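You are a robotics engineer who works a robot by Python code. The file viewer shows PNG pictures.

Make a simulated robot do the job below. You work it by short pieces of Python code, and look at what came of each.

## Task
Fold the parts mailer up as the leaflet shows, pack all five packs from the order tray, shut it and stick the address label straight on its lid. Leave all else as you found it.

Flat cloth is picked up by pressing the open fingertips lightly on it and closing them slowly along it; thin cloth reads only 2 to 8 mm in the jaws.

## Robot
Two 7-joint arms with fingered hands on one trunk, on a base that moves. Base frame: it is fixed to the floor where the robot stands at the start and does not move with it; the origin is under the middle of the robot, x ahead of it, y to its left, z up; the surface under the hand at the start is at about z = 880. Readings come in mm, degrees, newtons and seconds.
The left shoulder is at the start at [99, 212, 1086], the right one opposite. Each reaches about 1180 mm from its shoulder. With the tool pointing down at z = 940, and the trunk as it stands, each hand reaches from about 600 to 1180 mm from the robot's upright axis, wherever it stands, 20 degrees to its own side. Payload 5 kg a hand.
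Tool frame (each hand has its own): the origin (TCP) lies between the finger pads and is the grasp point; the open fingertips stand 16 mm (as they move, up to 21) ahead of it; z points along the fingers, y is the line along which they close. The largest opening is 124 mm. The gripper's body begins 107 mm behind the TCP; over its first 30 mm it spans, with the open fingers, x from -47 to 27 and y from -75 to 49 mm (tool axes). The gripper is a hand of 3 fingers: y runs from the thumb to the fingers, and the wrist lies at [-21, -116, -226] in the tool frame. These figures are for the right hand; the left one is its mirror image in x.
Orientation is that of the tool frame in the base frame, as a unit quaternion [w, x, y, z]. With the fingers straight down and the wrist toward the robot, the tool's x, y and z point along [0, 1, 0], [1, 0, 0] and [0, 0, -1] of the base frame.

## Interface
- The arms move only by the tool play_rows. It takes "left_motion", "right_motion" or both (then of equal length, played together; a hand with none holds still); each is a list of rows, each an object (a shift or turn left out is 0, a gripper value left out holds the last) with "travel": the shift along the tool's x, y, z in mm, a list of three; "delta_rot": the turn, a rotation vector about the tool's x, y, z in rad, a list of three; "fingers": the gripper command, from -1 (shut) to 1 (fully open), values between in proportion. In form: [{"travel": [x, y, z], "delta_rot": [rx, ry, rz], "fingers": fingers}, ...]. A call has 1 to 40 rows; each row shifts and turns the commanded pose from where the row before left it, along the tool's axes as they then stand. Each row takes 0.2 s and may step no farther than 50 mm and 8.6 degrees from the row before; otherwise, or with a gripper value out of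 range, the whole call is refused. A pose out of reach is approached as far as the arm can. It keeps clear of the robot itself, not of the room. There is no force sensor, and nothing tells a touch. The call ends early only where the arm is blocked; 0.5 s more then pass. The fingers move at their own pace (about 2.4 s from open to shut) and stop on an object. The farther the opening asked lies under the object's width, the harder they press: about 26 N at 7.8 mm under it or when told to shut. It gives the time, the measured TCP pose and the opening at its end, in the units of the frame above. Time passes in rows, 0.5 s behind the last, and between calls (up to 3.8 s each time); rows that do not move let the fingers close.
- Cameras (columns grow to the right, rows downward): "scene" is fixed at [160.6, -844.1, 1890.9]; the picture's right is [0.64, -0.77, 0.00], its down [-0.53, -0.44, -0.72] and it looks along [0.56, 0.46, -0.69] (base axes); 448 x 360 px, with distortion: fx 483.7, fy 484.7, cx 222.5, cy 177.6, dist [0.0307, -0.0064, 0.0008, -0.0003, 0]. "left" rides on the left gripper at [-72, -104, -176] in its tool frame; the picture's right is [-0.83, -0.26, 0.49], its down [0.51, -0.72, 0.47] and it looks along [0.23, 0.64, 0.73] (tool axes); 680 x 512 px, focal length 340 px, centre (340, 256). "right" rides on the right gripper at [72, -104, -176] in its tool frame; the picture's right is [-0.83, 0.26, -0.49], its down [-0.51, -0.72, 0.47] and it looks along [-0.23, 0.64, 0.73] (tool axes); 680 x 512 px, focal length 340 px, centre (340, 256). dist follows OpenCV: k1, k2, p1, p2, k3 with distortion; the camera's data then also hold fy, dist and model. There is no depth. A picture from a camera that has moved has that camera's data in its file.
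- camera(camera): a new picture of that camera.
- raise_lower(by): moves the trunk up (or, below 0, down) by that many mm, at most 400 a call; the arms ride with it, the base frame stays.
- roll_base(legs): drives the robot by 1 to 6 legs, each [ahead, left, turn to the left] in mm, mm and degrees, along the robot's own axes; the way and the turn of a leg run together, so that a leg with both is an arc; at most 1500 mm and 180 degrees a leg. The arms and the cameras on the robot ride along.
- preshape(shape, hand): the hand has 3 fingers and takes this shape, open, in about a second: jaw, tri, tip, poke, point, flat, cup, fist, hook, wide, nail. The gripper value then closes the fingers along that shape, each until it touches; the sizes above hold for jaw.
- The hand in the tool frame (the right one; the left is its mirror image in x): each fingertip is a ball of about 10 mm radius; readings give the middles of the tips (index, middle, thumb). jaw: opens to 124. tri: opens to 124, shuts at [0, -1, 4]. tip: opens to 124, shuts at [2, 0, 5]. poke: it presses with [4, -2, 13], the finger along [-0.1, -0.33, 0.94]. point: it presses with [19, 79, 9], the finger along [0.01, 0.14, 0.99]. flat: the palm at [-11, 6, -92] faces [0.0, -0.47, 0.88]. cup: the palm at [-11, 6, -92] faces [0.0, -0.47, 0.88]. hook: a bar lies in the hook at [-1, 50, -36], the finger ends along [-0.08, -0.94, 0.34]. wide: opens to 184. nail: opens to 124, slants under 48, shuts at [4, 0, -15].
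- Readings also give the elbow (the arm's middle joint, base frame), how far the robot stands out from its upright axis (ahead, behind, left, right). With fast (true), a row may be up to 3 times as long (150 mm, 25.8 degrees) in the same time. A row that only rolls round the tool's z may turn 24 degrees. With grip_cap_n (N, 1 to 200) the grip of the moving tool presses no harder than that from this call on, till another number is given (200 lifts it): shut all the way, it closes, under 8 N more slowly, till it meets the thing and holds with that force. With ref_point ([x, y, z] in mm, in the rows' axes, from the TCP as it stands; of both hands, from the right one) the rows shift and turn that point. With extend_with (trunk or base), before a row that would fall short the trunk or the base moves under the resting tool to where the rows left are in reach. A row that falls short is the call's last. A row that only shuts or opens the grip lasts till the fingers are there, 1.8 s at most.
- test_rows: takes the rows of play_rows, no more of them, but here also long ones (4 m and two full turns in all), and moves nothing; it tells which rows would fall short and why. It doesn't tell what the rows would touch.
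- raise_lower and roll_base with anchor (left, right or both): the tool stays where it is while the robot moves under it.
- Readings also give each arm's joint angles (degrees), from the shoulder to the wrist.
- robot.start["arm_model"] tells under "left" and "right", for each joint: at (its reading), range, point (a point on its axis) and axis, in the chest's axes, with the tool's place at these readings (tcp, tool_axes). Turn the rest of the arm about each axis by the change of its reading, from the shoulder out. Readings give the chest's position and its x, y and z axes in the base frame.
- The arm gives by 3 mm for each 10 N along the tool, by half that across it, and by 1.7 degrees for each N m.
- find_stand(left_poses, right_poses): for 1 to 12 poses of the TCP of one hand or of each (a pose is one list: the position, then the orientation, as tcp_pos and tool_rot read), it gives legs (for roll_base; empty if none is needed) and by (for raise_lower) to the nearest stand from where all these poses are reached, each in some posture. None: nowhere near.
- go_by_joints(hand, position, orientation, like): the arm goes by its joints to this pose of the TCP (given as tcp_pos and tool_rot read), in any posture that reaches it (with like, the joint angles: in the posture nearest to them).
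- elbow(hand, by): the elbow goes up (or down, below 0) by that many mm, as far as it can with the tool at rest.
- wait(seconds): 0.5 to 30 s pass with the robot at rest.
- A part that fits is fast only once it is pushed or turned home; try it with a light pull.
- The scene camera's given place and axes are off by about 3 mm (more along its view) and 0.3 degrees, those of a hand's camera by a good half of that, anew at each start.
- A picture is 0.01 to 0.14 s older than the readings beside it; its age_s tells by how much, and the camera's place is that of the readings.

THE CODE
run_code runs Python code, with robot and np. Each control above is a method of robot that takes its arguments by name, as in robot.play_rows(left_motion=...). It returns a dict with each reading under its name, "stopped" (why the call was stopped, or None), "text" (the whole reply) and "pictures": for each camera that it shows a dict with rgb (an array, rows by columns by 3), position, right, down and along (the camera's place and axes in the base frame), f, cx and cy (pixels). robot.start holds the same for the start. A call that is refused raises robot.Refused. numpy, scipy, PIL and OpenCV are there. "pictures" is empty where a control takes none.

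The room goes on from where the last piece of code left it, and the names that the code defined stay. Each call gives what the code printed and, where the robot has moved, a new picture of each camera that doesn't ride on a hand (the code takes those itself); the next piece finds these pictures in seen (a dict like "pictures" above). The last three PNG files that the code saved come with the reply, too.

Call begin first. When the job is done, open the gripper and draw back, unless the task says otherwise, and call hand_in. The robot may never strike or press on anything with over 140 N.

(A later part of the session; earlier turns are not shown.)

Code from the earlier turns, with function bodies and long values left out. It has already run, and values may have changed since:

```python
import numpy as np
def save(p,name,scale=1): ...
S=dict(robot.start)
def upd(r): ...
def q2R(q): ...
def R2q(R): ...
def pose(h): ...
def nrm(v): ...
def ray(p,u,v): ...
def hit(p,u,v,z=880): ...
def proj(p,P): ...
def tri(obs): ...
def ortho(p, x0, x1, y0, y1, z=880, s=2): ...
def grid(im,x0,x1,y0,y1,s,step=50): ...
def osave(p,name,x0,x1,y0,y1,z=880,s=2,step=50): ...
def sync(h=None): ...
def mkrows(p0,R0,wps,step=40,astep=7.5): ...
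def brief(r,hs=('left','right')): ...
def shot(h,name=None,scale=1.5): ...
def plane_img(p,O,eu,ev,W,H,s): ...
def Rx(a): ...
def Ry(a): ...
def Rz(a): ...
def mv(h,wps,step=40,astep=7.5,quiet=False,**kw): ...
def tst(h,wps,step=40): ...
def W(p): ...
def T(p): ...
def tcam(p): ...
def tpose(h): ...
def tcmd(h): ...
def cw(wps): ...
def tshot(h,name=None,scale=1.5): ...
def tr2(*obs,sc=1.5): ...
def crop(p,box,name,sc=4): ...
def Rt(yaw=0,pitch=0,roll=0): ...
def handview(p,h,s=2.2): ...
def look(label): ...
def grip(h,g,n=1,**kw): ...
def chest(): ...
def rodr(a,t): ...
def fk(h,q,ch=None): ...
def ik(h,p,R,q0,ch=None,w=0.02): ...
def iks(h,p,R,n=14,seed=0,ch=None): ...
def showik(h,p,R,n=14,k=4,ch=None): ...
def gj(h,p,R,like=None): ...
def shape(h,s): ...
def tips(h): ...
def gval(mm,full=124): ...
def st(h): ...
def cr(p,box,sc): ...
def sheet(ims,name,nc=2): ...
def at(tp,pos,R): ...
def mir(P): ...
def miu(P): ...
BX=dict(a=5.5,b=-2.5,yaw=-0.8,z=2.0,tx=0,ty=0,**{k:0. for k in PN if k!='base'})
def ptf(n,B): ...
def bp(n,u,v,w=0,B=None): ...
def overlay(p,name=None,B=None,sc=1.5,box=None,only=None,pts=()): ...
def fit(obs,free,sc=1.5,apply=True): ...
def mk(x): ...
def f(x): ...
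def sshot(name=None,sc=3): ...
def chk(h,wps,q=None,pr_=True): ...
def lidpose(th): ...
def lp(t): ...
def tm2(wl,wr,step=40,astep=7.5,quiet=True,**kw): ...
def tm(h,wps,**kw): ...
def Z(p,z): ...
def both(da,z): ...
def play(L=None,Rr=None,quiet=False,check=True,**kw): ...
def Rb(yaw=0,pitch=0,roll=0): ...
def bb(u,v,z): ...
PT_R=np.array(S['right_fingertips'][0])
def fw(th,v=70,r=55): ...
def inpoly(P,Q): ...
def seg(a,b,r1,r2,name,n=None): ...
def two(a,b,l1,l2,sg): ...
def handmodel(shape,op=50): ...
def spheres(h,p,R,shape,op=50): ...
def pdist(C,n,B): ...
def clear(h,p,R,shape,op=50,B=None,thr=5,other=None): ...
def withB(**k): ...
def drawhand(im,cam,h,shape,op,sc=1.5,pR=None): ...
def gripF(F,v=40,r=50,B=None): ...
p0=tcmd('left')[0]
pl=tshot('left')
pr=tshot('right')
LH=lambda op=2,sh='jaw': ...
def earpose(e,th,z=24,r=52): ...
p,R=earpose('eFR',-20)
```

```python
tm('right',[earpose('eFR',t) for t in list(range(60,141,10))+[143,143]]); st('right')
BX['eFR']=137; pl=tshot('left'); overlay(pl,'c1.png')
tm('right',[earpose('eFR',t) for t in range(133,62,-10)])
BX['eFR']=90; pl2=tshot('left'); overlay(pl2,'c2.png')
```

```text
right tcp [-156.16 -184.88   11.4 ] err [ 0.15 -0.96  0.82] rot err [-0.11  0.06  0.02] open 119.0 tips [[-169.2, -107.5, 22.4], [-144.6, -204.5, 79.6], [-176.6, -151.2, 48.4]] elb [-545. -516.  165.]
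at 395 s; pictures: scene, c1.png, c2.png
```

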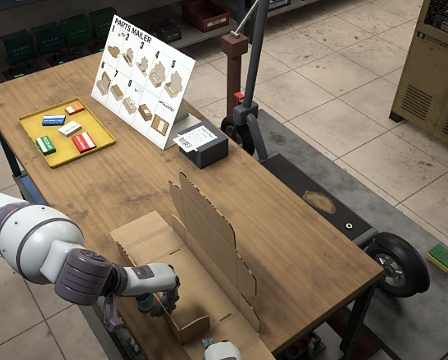

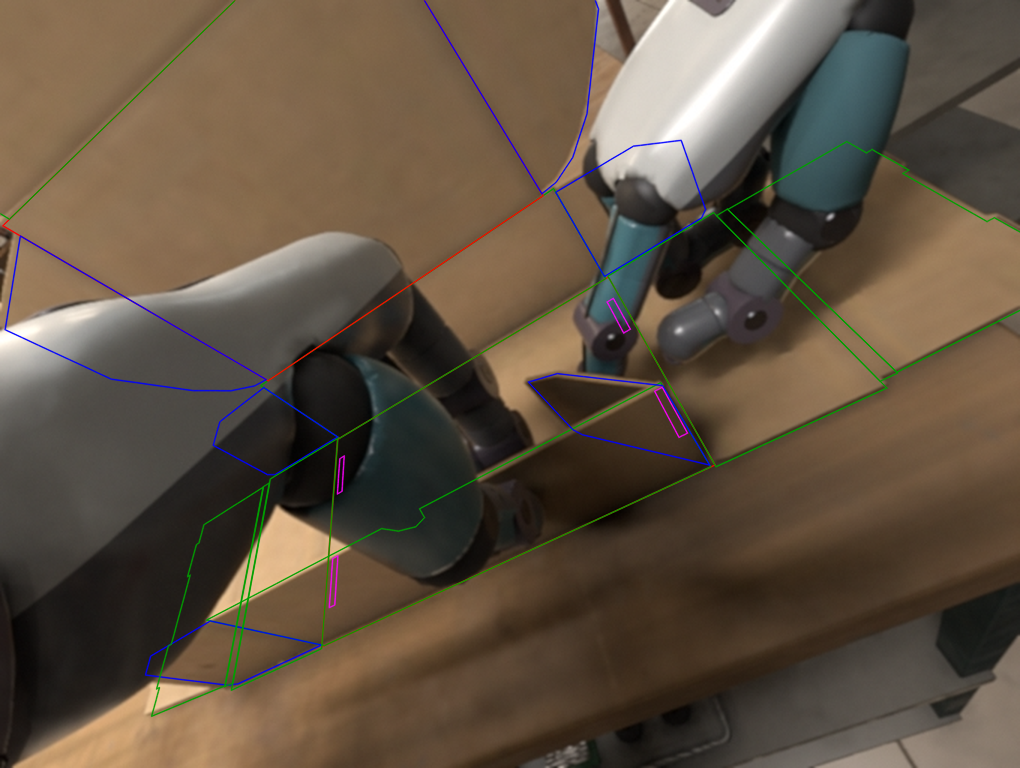

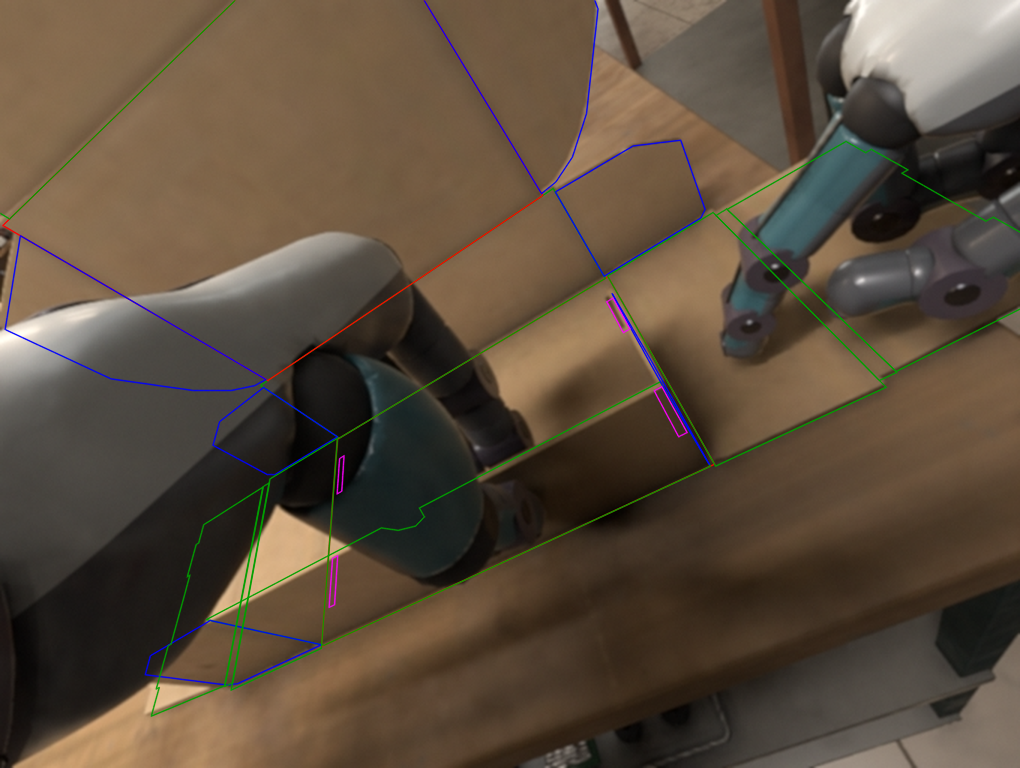

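```python
BX['eFR']=92
def ep(e,t): return earpose(e,t,z=18)
for th in(-15,0,30,60,90,115,143):
    p,R=ep('eBR',th); B=withB(eBR=max(0,th-5))
    print(th,np.round(p),clear('right',p,R,'point',B=B,other=LH()))
p,R=ep('eBR',-15); pc,Rc=tcmd('right')
tm('right',[(pc+[0,-60,15],Rc),(p+[0,-55,15],R),(p+[0,0,2],R)]); st('right')
tm('right',[ep('eBR',t) for t in range(-5,46,10)]); st('right')
BX['eBR']=40; overlay(tshot('left'),'c1.png')
```

```text
-15 [ -10. -263.  -14.] 
0 [ -23. -268.  -14.] i2-eBR:1 i3-eBR:1 iT-eBR:0
30 [ -56. -268.  -11.] i2-eBR:2 i3-eBR:-1 iT-eBR:-4 iT-oR:5
60 [ -84. -255.   -7.] i3-eBR:2 iT-eBR:-3
90 [-104. -232.   -5.] i3-eBR:3 iT-eBR:-3
115 [-110. -209.   -2.] i3-eBR:3 iT-eBR:-3
143 [-103. -186.   -1.] i3-eBR:2 iT-eBR:-3
Traceback (most recent call last):
  File "code76", line 8, in <module>
    tm('right',[(pc+[0,-60,15],Rc),(p+[0,-55,15],R),(p+[0,0,2],R)]); st('right')
    ~~^^^^^^^^^^^^^^^^^^^^^^^^^^^^^^^^^^^^^^^^^^^^^^^^^^^^^^^^^^^^^
  File "code43", line 18, in tm
    r=mv(h,cw(wps),**kw)
  File "code5", line 24, in mv
    r=play(rows if h=='left' else None,rows if h=='right' else None,quiet,**kw)
  File "code50", line 10, in play
    if 'would fall short' in t: raise RuntimeError(t[:500])
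                                ^^^^^^^^^^^^^^^^^^^^^^^^^^^
RuntimeError: right hand would fall short: row 7 (row 7: the arm is stretched; short by 17.0 mm and 3.0 degrees; the last pose is in reach with the trunk moved by -50.0 mm; with extend_with the robot looks for a place from which the rows are in reach)
right fingertips at the last pose, as now bent (base frame): [[669.0, -550.0, 894.0], [682.0, -659.0, 931.0], [656.0, -597.0, 912.0]]
at 395 s; pictures: scene
```

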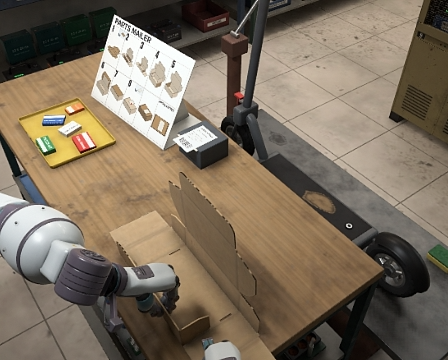

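```python
p,R=gripF(90,v=-42)
tm('left',[(p+[0,0,-1],R,None,3)]); grip('left',gval(36),2)
pc,Rc=tcmd('right'); tm('right',[(pc+[0,-60,25],Rc)])
r=upd(robot.roll_base(legs=[[90,0,0]],anchor='both')); print(r['stopped'])
a0,b0=tcmd('left')[0],tcmd('right')[0]; sync(); print(tcmd('left')[0]-a0,tcmd('right')[0]-b0,chest()[0]); st('left')
BX['F']=91
pl=tshot('left'); overlay(pl,'c1.png')
```

```text
None
[-2.93 -0.23  1.3 ] [-2.61 -1.21  0.26] [-791.27   -0.24  361.1 ]
left tcp [-212.11  -57.74   55.3 ] err [0. 0. 0.] rot err [0. 0. 0.] open 36.7 tips [[-186.0, -67.9, 50.4], [-184.9, -42.9, 50.4], [-240.7, -57.3, 52.4]] elb [-371.  391.  159.]
at 402 s; pictures: scene, c1.png
```

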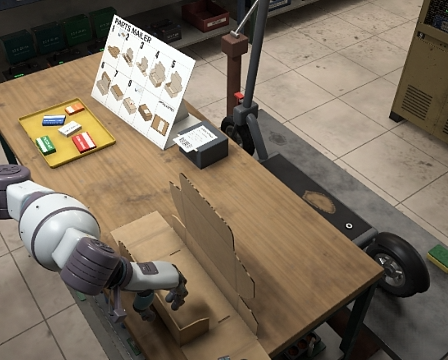

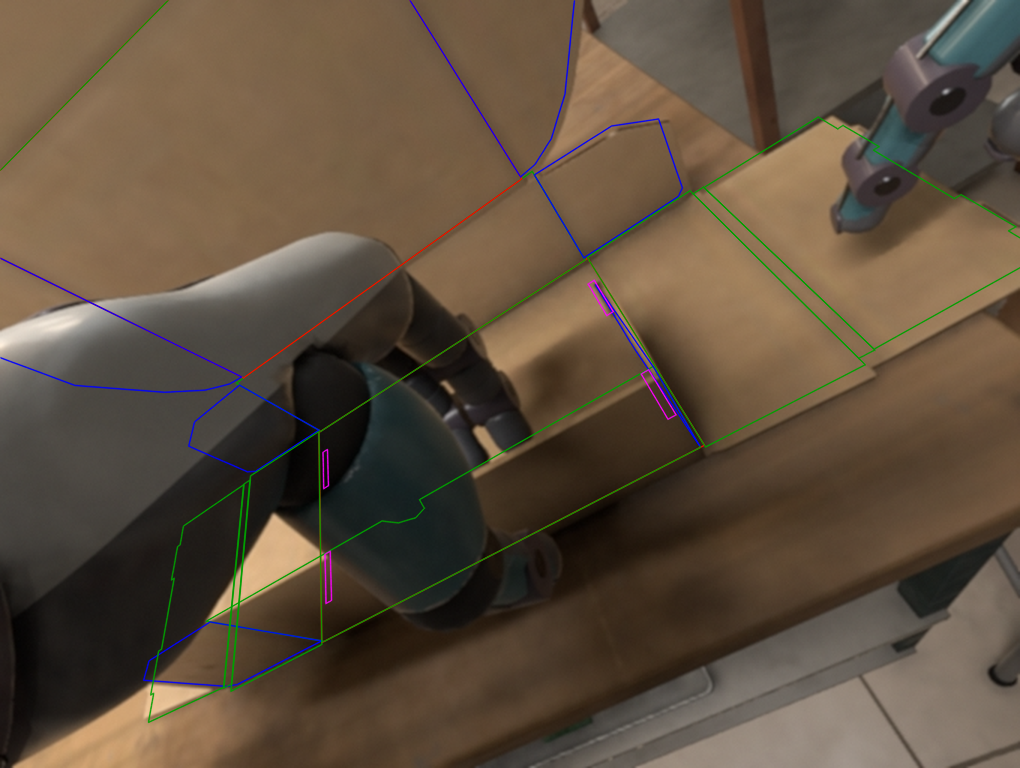

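```python
fit([(pl,'iR',71,-270.5,831,116),(pl,'oR',-78,-193,875,374),(pl,'eBR',132,-189,667,121),(pl,'F',-150,-117,652,376),(pl,'iL',-71,270.5,146,714),(pl,'oR',-78,-119,708,454)],['a','b','yaw','F'])
p,R=gripF(BX['F'],v=-42)
tm('left',[(p,R)]); grip('left',-1,3,grip_cap_n=26)
tm('left',[(p+[-1,0,-6],R,None,3)]); st('left')
p,R=ep('eBR',-15); pc,Rc=tcmd('right')
tm('right',[(p+[0,-55,15],R),(p+[0,0,2],R)]); st('right')
tm('right',[ep('eBR',t) for t in range(-5,46,10)]); st('right')
BX['eBR']=40; overlay(tshot('left'),'c1.png')
```

```text
{'a': -130.8, 'b': -19.4, 'yaw': -3.6, 'F': 91.4} res [[-0.0, 3.0], [-3.0, 1.0], [0.0, -1.0], [3.0, -2.0], [3.0, 0.0], [-0.0, 1.0]]
left tcp [-212.07  -57.02   54.5 ] err [-0.79 -0.49  5.48] rot err [-0.2  -0.14 -0.23] open 0.1 tips [[-206.5, -61.3, 50.2], [-205.3, -42.0, 50.4], [-223.4, -54.1, 52.6]] elb [-369.  392.  158.]
right tcp [ -16.63 -266.99  -10.4 ] err [ 0.73 -0.63  1.94] rot err [-0.1   0.1  -0.01] open 119.0 tips [[-37.1, -195.2, 16.2], [-2.8, -299.2, 52.4], [-40.0, -243.9, 32.4]] elb [-431. -484.  156.]
right tcp [ -78.04 -265.37   -6.9 ] err [-0.06 -0.32  2.09] rot err [ 0.01  0.   -0.47] open 0.0 tips [[-91.7, -190.9, 14.9], [-67.4, -295.9, 57.3], [-99.0, -238.2, 34.8]] elb [-499. -543.  144.]
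at 410 s; pictures: scene, c1.png
```

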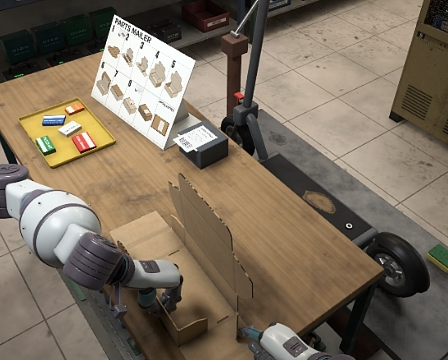

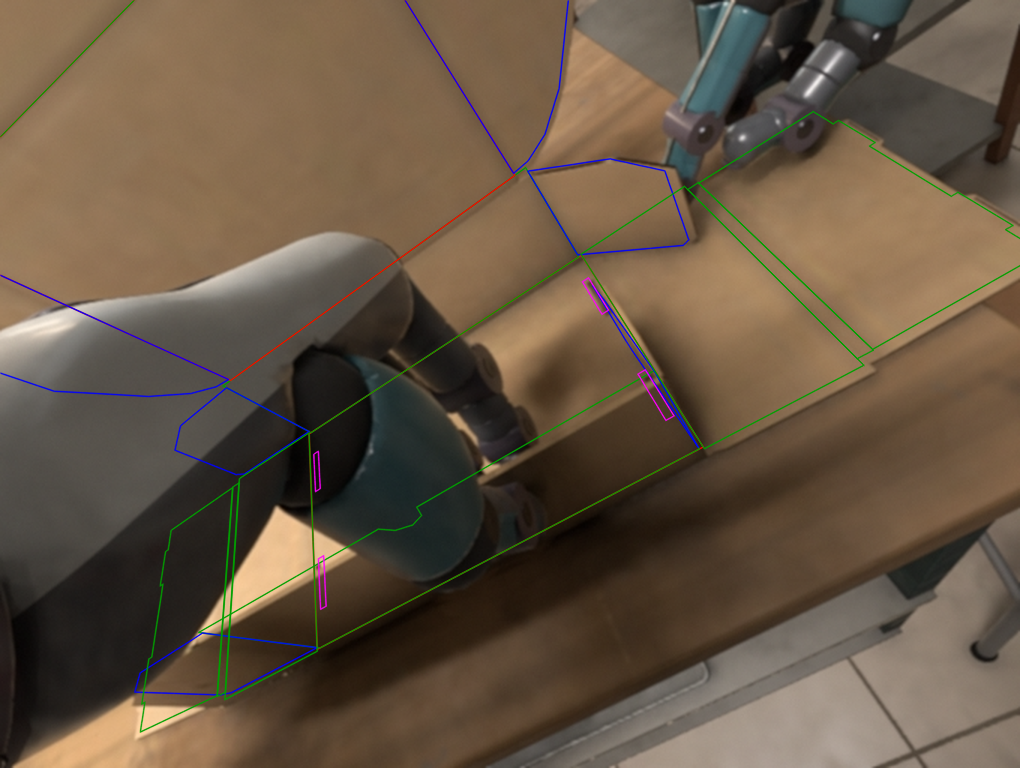

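```python
def ep(e,t): return earpose(e,t,z=21)
tm('right',[ep('eBR',t) for t in list(range(55,141,10))+[143,143]]); st('right')
BX['eBR']=137; pl=tshot('left'); overlay(pl,'c1.png')
tm('right',[ep('eBR',t) for t in range(133,62,-10)])
BX['eBR']=90; pl2=tshot('left'); overlay(pl2,'c2.png')
```

```text
right tcp [-108.   -187.78    1.8 ] err [ 0.51 -0.3  -0.11] rot err [0.05 0.06 0.13] open 119.0 tips [[-102.5, -111.6, 18.1], [-103.1, -214.3, 68.4], [-120.4, -152.8, 41.0]] elb [-523. -564.  151.]
at 415 s; pictures: scene, c1.png, c2.png
```

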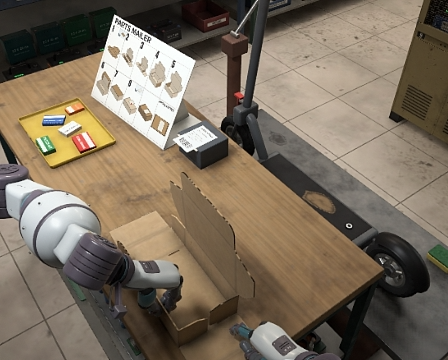

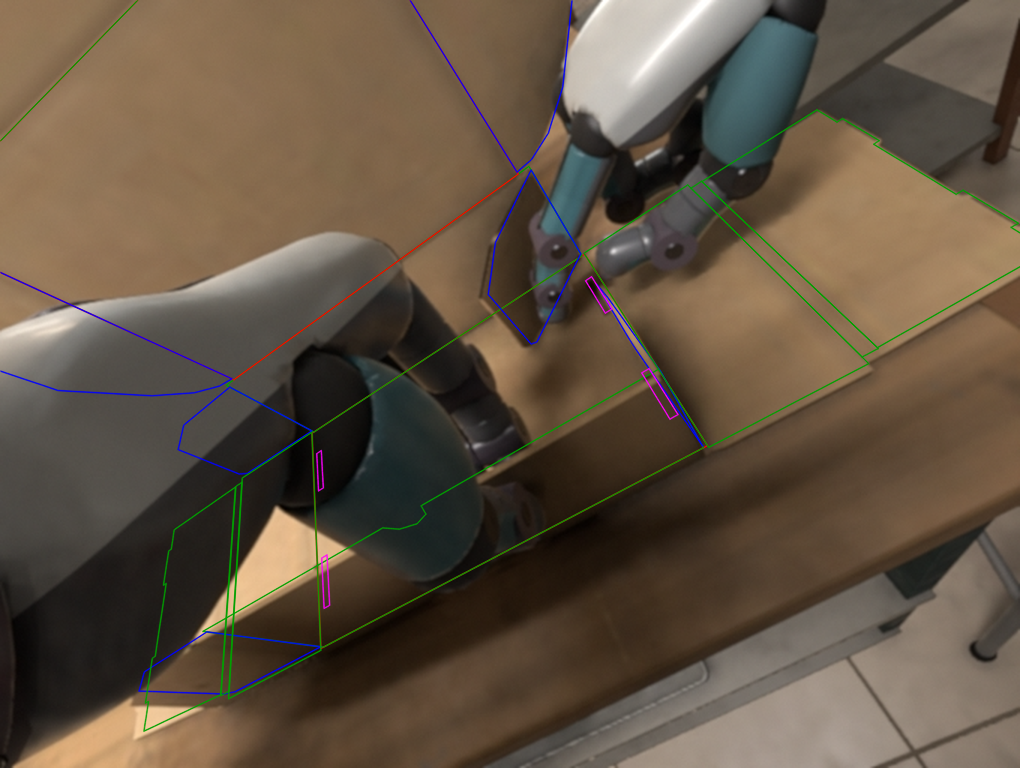

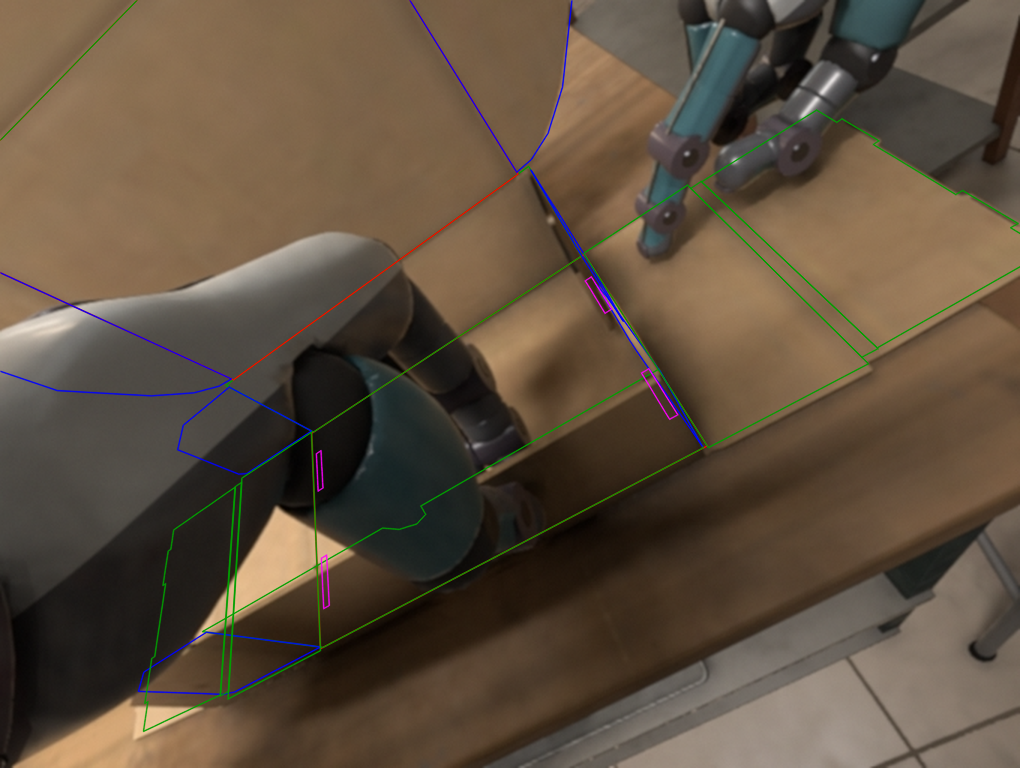

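```python
BX['eBR']=96
p,R=tcmd('left')
tm('left',[(p+[0,0,6],R,None,2)]); grip('left',gval(40),2)
tm('left',[(p+[0,0,75],R),([-230,150,150],Rt(-20,5)),([-260,270,120],Rt(-40,10))])
pc,Rc=tcmd('right')
tm('right',[(pc+[-20,-50,90],Rc),([-230,-250,150],Rt(30,10))])
shape('right','jaw'); grip('right',gval(40),3); shape('left','point'); print(S['left_fingertips'])
p,R=gripF(91,v=42)
tm('right',[(p+[0,-60,85],Rb(5,0)),(p+[0,0,60],R)]); st('right'); print(S['right_joint angles'])
pr=tshot('right'); overlay(pr,'c1.png'); pl=tshot('left'); overlay(pl,'c2.png')
```

```text
[[-18.6, 81.4, -2.4], [14.2, -8.7, -67.6], [-23.5, 40.5, -33.0]]
right tcp [-203.73   25.93  114.8 ] err [ 1.75 -1.41 -0.22] rot err [-0.07  0.06 -0.14] open 39.0 tips [[-174.1, 32.5, 109.9], [-176.0, 7.6, 109.8], [-234.2, 28.4, 110.9]] elb [-359. -409.  216.]
[98.2, 27.9, -70.6, 122.0, 42.7, -105.5, 81.7]
at 432 s; pictures: scene, c1.png, c2.png
```

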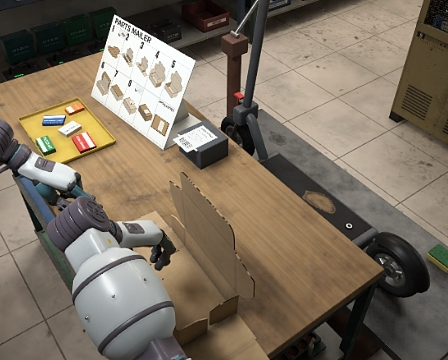

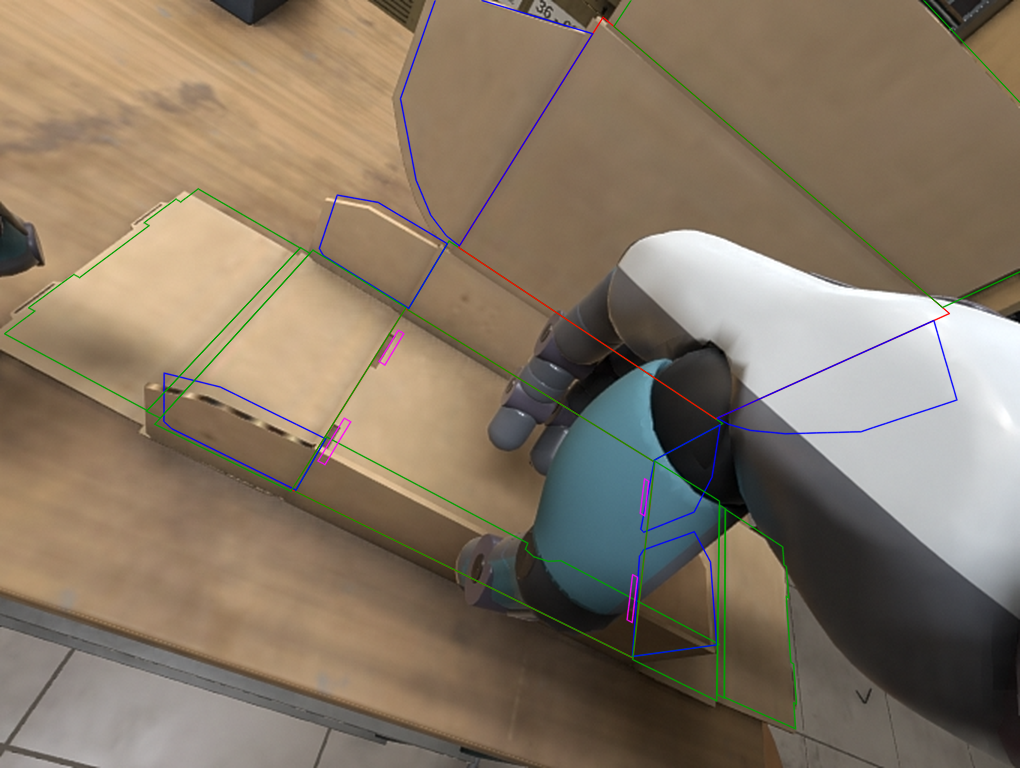

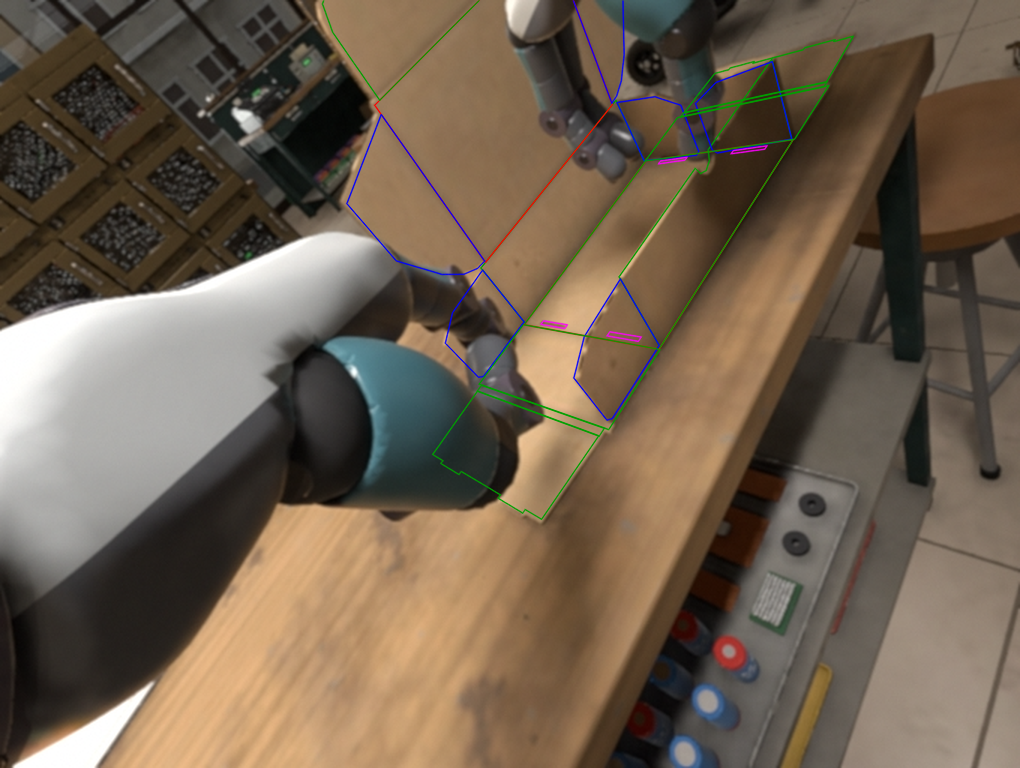

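```python
fit([(pr,'iL',71,270.5,186,192),(pr,'oL',-78,193,140,433),(pr,'base',56,113,392,335),(pr,'base',24.5,113,372,366),(pr,'base',-24.5,113,336,427),(pr,'F',-150,117,322,445),(pr,'iR',-71,-270.5,797,735),(pl,'iL',-71,270.5,543,523),(pl,'oL',-78,193,612,432),(pl,'F',-150,117,619,279)],['a','b','yaw','F'])
p,R=gripF(BX['F'],v=42)
tm('right',[(p,R)],step=15); grip('right',-1,3,grip_cap_n=26)
tm('right',[(p+[0,0,-5],R,None,3)]); st('right')
p,R=gripF(86.5,v=42)
tm('right',[(p+[0,0,-5],R,None,3)]); st('right')
BX['F']=88
RH=lambda op=2,sh='jaw':('right',*tpose('right'),sh,op)
p,R=earpose('eFL',-22)
tm('left',[(p+[-25,25,50],R),(p+[0,0,2],R)]); st('left')
overlay(tshot('right'),'c2.png')
tm('left',[earpose('eFL',t) for t in range(-10,51,10)]); st('left')
BX['eFL']=45; overlay(tshot('right'),'c1.png')
```

```text
{'a': -136.3, 'b': -16.8, 'yaw': -3.3, 'F': 93.6} res [[1.0, -1.0], [1.0, -1.0], [2.0, 1.0], [2.0, 2.0], [3.0, -1.0], [-4.0, -4.0], [-3.0, -0.0], [4.0, 2.0], [2.0, 2.0], [3.0, -0.0]]
right tcp [-207.95   29.86   53.1 ] err [0.91 0.48 3.12] rot err [ 0.08 -0.42 -0.1 ] open 0.1 tips [[-202.6, 43.1, 48.0], [-202.7, 15.3, 47.3], [-220.0, 32.0, 50.4]] elb [-376. -414.  185.]
right tcp [-215.09   30.95   53.3 ] err [0.35 1.19 3.48] rot err [ 0.35 -0.07 -0.01] open 0.1 tips [[-208.3, 37.9, 48.8], [-208.9, 15.7, 49.5], [-225.9, 32.6, 49.9]] elb [-377. -419.  184.]
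left tcp [-286.05  220.3     9.7 ] err [-2.37  1.03 -0.48] rot err [-0.11  0.36  0.23] open 118.9 tips [[-242.4, 155.3, 21.1], [-289.6, 243.3, 76.9], [-277.1, 182.0, 46.4]] elb [-659.  672.  270.]
left tcp [-197.57  228.07   11.1 ] err [-0.33  1.22  0.72] rot err [-0.11  0.   -0.21] open 0.2 tips [[-177.4, 151.8, 21.6], [-194.2, 251.2, 78.2], [-201.3, 188.9, 47.9]] elb [-594.  645.  238.]
at 441 s; pictures: scene, c2.png, c1.png
```

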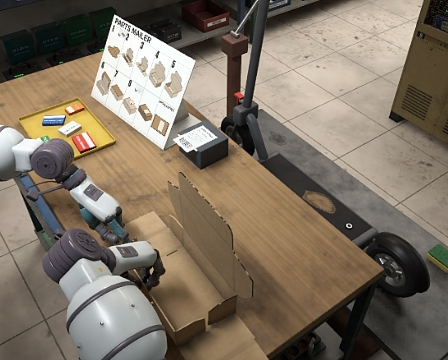

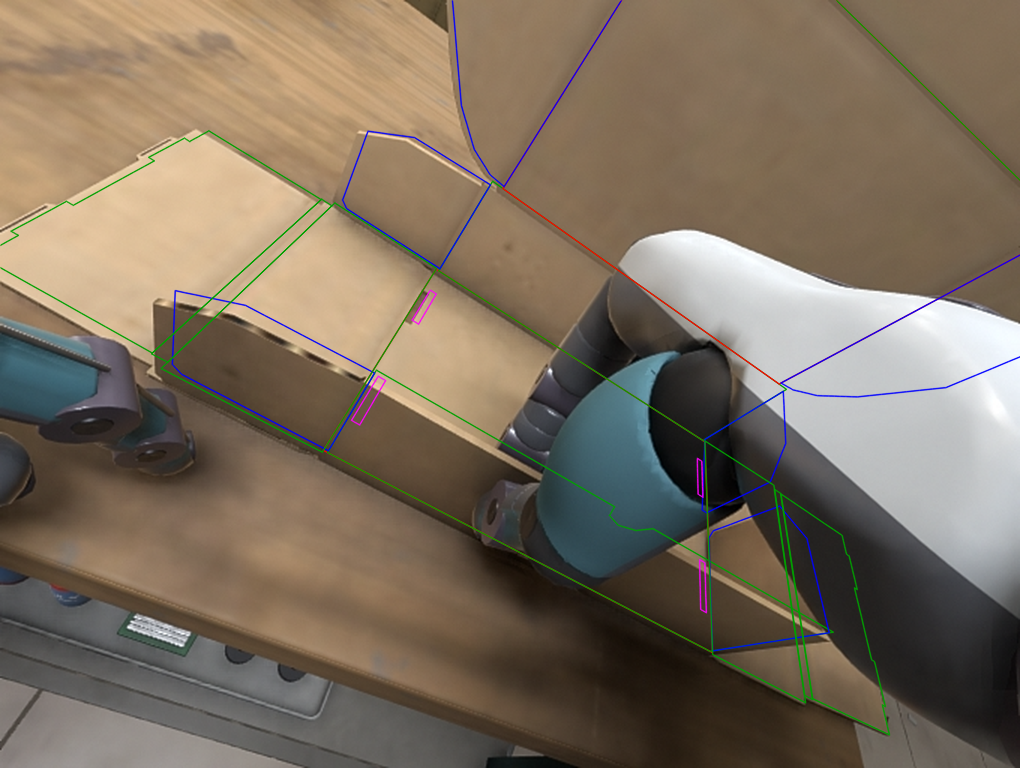

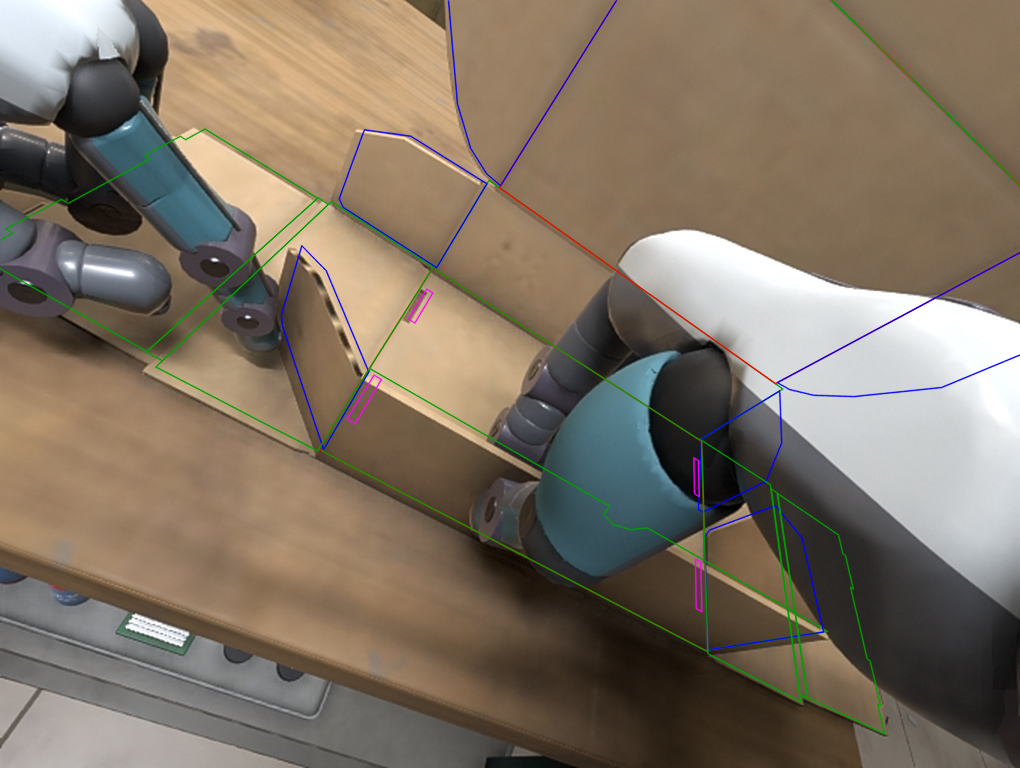

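```python
BX['b']+=1.5; BX['a']-=0.5
tm('left',[earpose('eFL',t) for t in list(range(60,141,10))+[145,145]]); st('left')
BX['eFL']=137; overlay(tshot('right'),'c1.png')
tm('left',[earpose('eFL',t) for t in range(135,64,-10)])
BX['eFL']=92; overlay(tshot('right'),'c2.png')
p,R=ep('eBL',-15); pc,Rc=tcmd('left')
tm('left',[(pc+[0,65,25],Rc),(p+[0,55,20],R),(p+[0,0,2],R)]); st('left')
tm('left',[ep('eBL',t) for t in range(-5,46,10)]); st('left')
BX['eBL']=40; overlay(tshot('right'),'c3.png')
```

```text
left tcp [-149.37  152.43   13.  ] err [-0.09  1.98  2.31] rot err [-0.1   0.   -0.06] open 119.1 tips [[-169.4, 77.1, 23.8], [-134.9, 170.7, 80.1], [-172.2, 120.4, 49.8]] elb [-477.  559.  197.]
left tcp [  3.03 218.46  -9.4 ] err [-2.22  2.08 -0.05] rot err [ 0.19 -0.02  0.17] open 119.1 tips [[-26.1, 148.5, 17.0], [21.4, 248.0, 52.6], [-22.3, 197.4, 33.2]] elb [-389.  449.  186.]
left tcp [-55.33 222.75  -5.3 ] err [-0.21  0.46  0.7 ] rot err [ 0.15 -0.14  0.07] open 0.1 tips [[-76.5, 150.5, 16.6], [-40.0, 251.0, 58.1], [-78.9, 197.6, 36.1]] elb [-451.  521.  177.]
at 450 s; pictures: scene, c1.png, c2.png, c3.png
```

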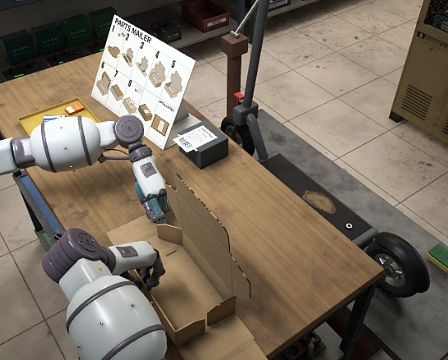

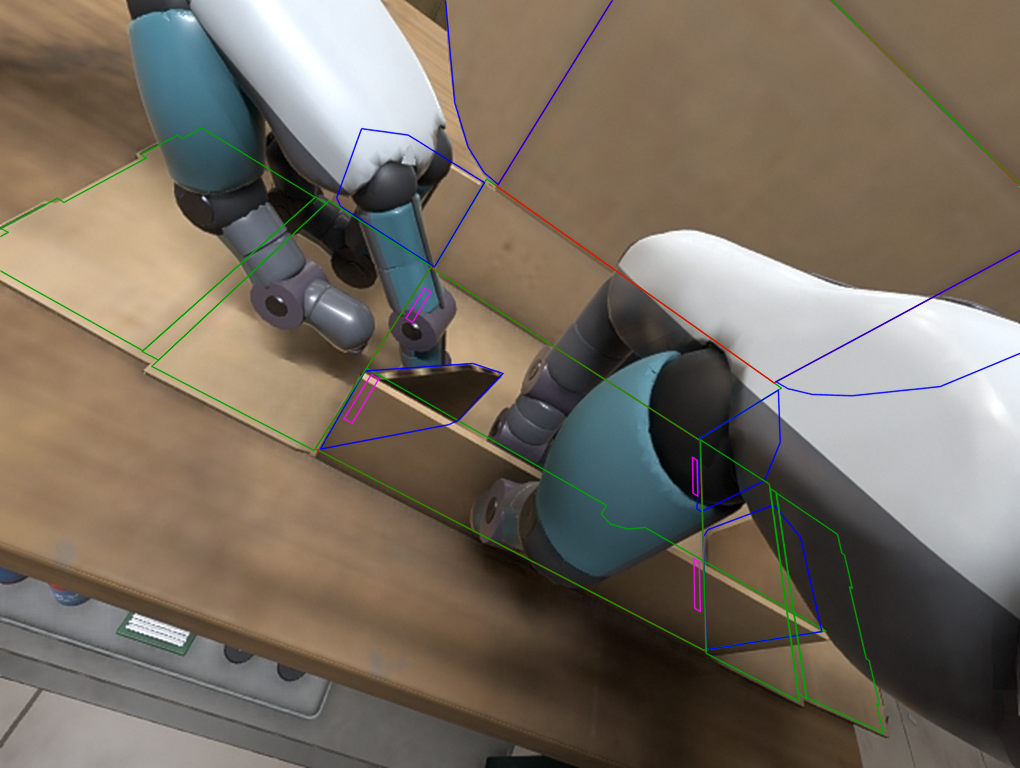

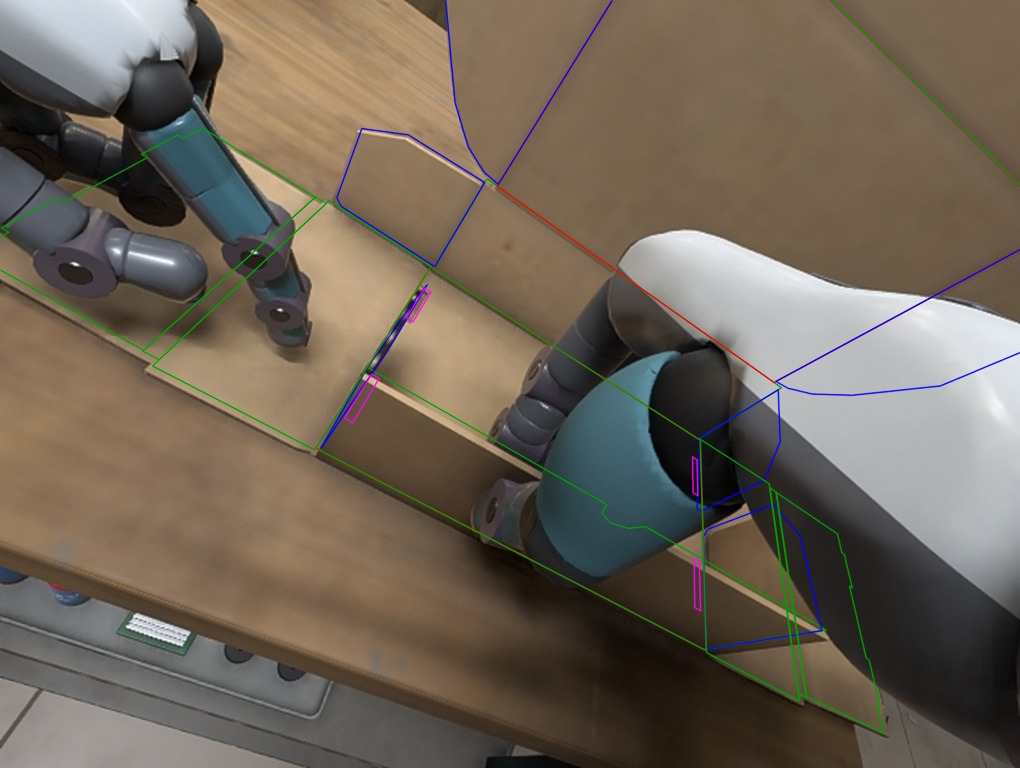

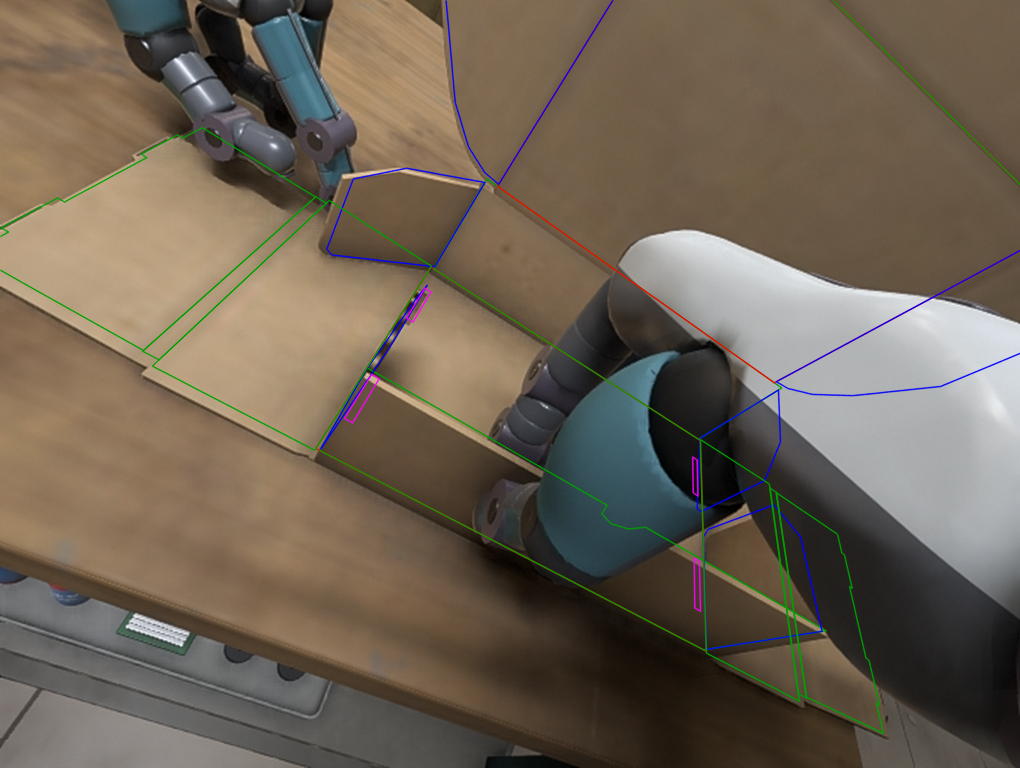

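```python
tm('left',[ep('eBL',t) for t in list(range(55,141,10))+[142,142]]); st('left')
BX['eBL']=137; overlay(tshot('right'),'c1.png')
tm('left',[ep('eBL',t) for t in range(132,61,-10)])
pc,Rc=tcmd('left'); tm('left',[(pc+[-20,70,60],Rc)])
BX['eBL']=92; pr=tshot('right'); overlay(pr,'c2.png'); overlay(sshot(),'c3.png',sc=3)
```

```text
left tcp [-94.95 149.57   2.2 ] err [ 0.33 -0.11  0.27] rot err [ 0.14  0.19 -0.28] open 119.2 tips [[-98.9, 71.7, 18.4], [-85.6, 174.9, 68.0], [-110.5, 115.7, 41.0]] elb [-478.  553.  185.]
at 456 s; pictures: scene, c1.png, c2.png, c3.png
```

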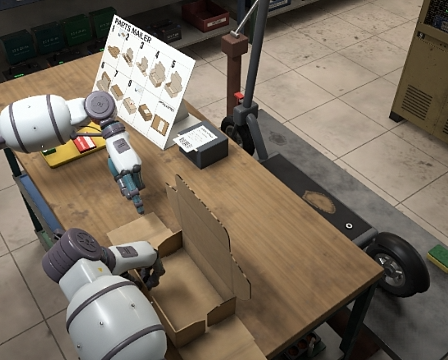

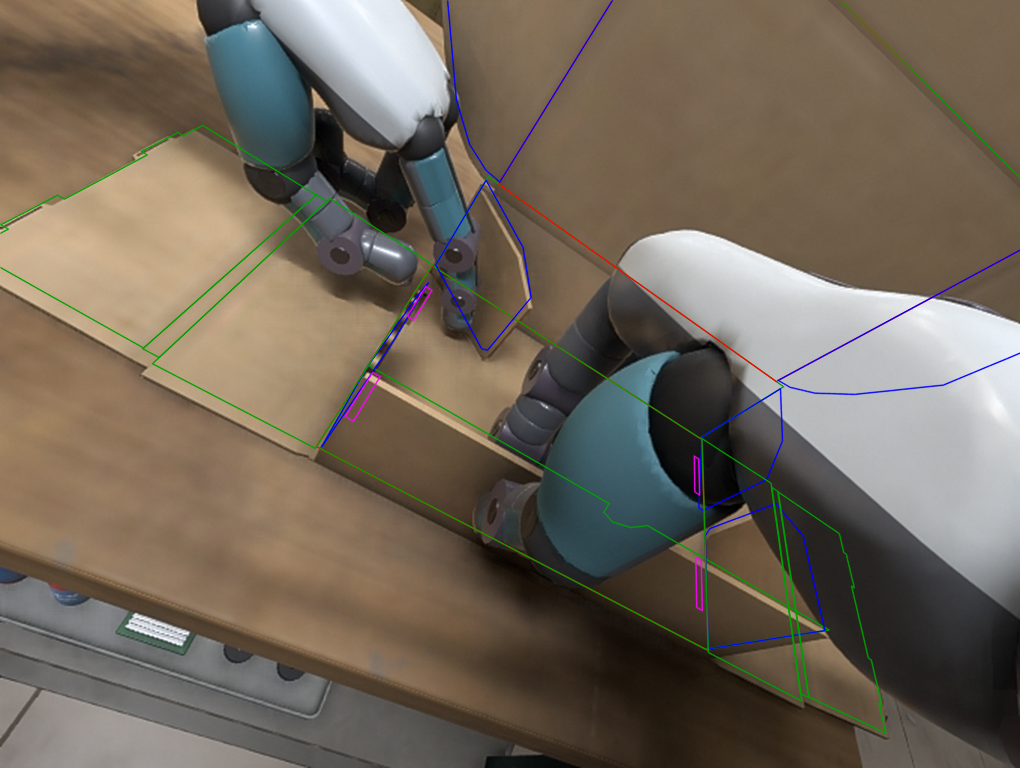

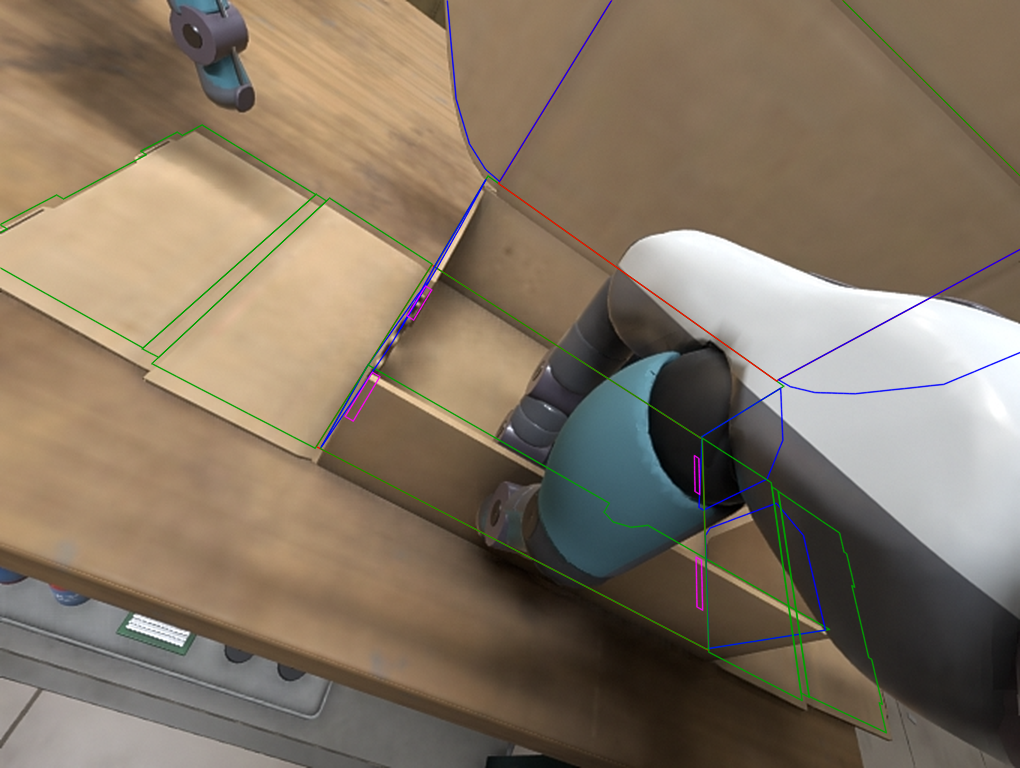

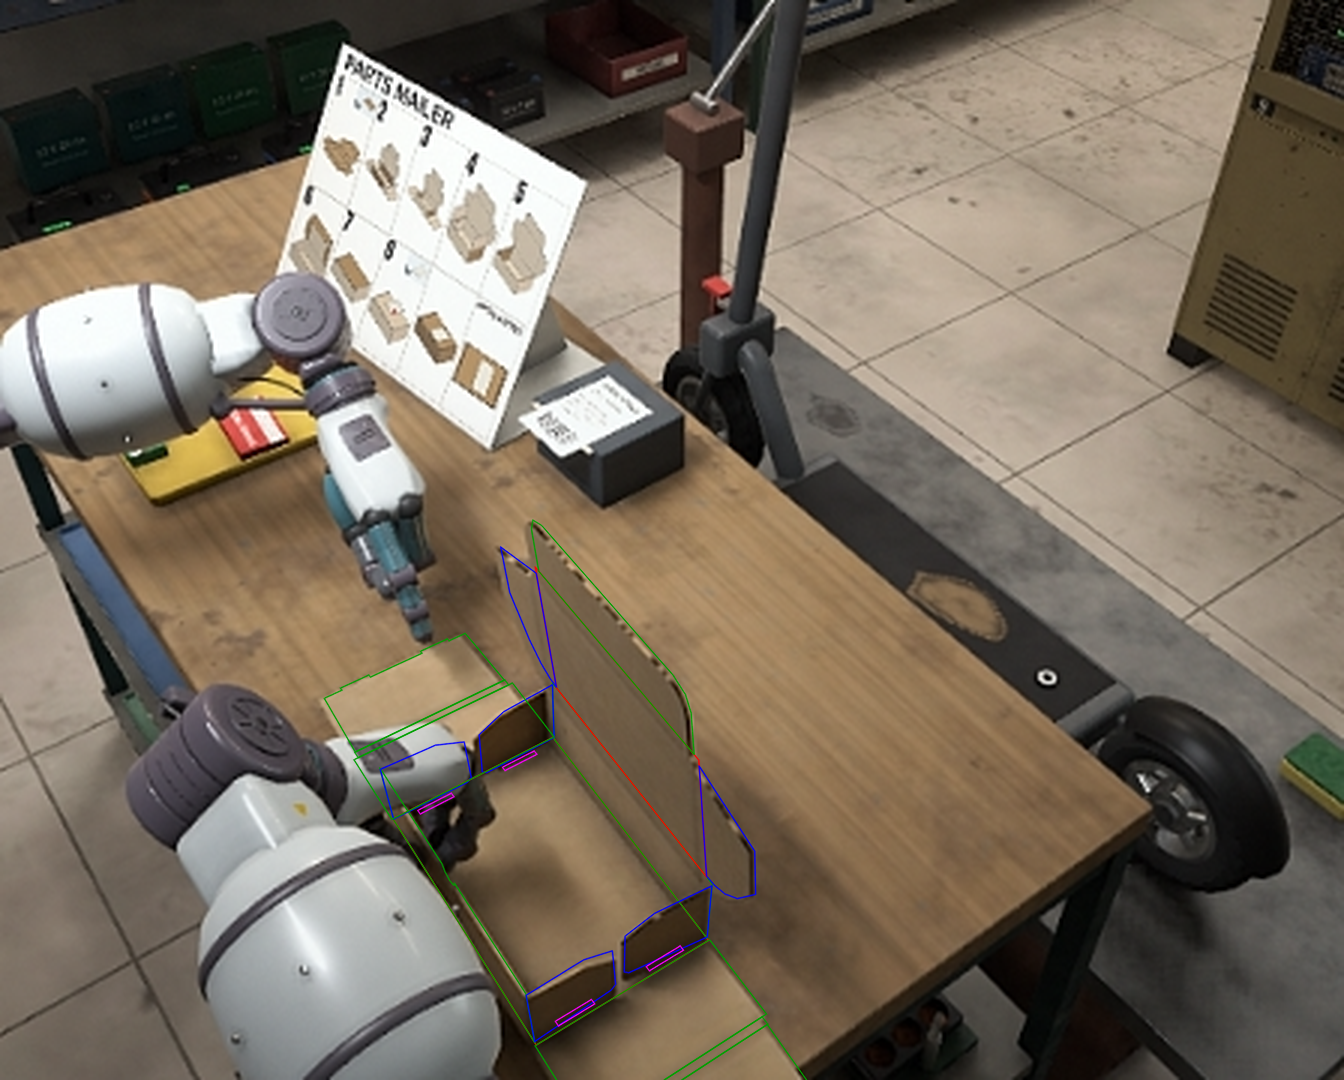

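```python
p,R=tcmd('right')
pg,Rg=gripF(90,v=42)
tm('right',[(pg+[-2,0,0],Rg,None,2)]); grip('right',gval(40),2)
tm('right',[(pg+[0,0,70],Rg),([-230,-150,160],Rt(25,10)),([-170,-300,130],Rt(70,30))])
shape('left','jaw'); grip('left',gval(40),2)
tm('left',[(bb(130,290,120),Rb(-90,25))])
pl=tshot('left'); overlay(pl,'c1.png',sc=2); 
tm('left',[(bb(-10,270,100),Rb(-90,25))])
pl2=tshot('left'); overlay(pl2,'c2.png',sc=2); pr=tshot('right'); overlay(pr,'c3.png',sc=2)
```

```text
at 468 s; pictures: scene, c1.png, c2.png, c3.png
```

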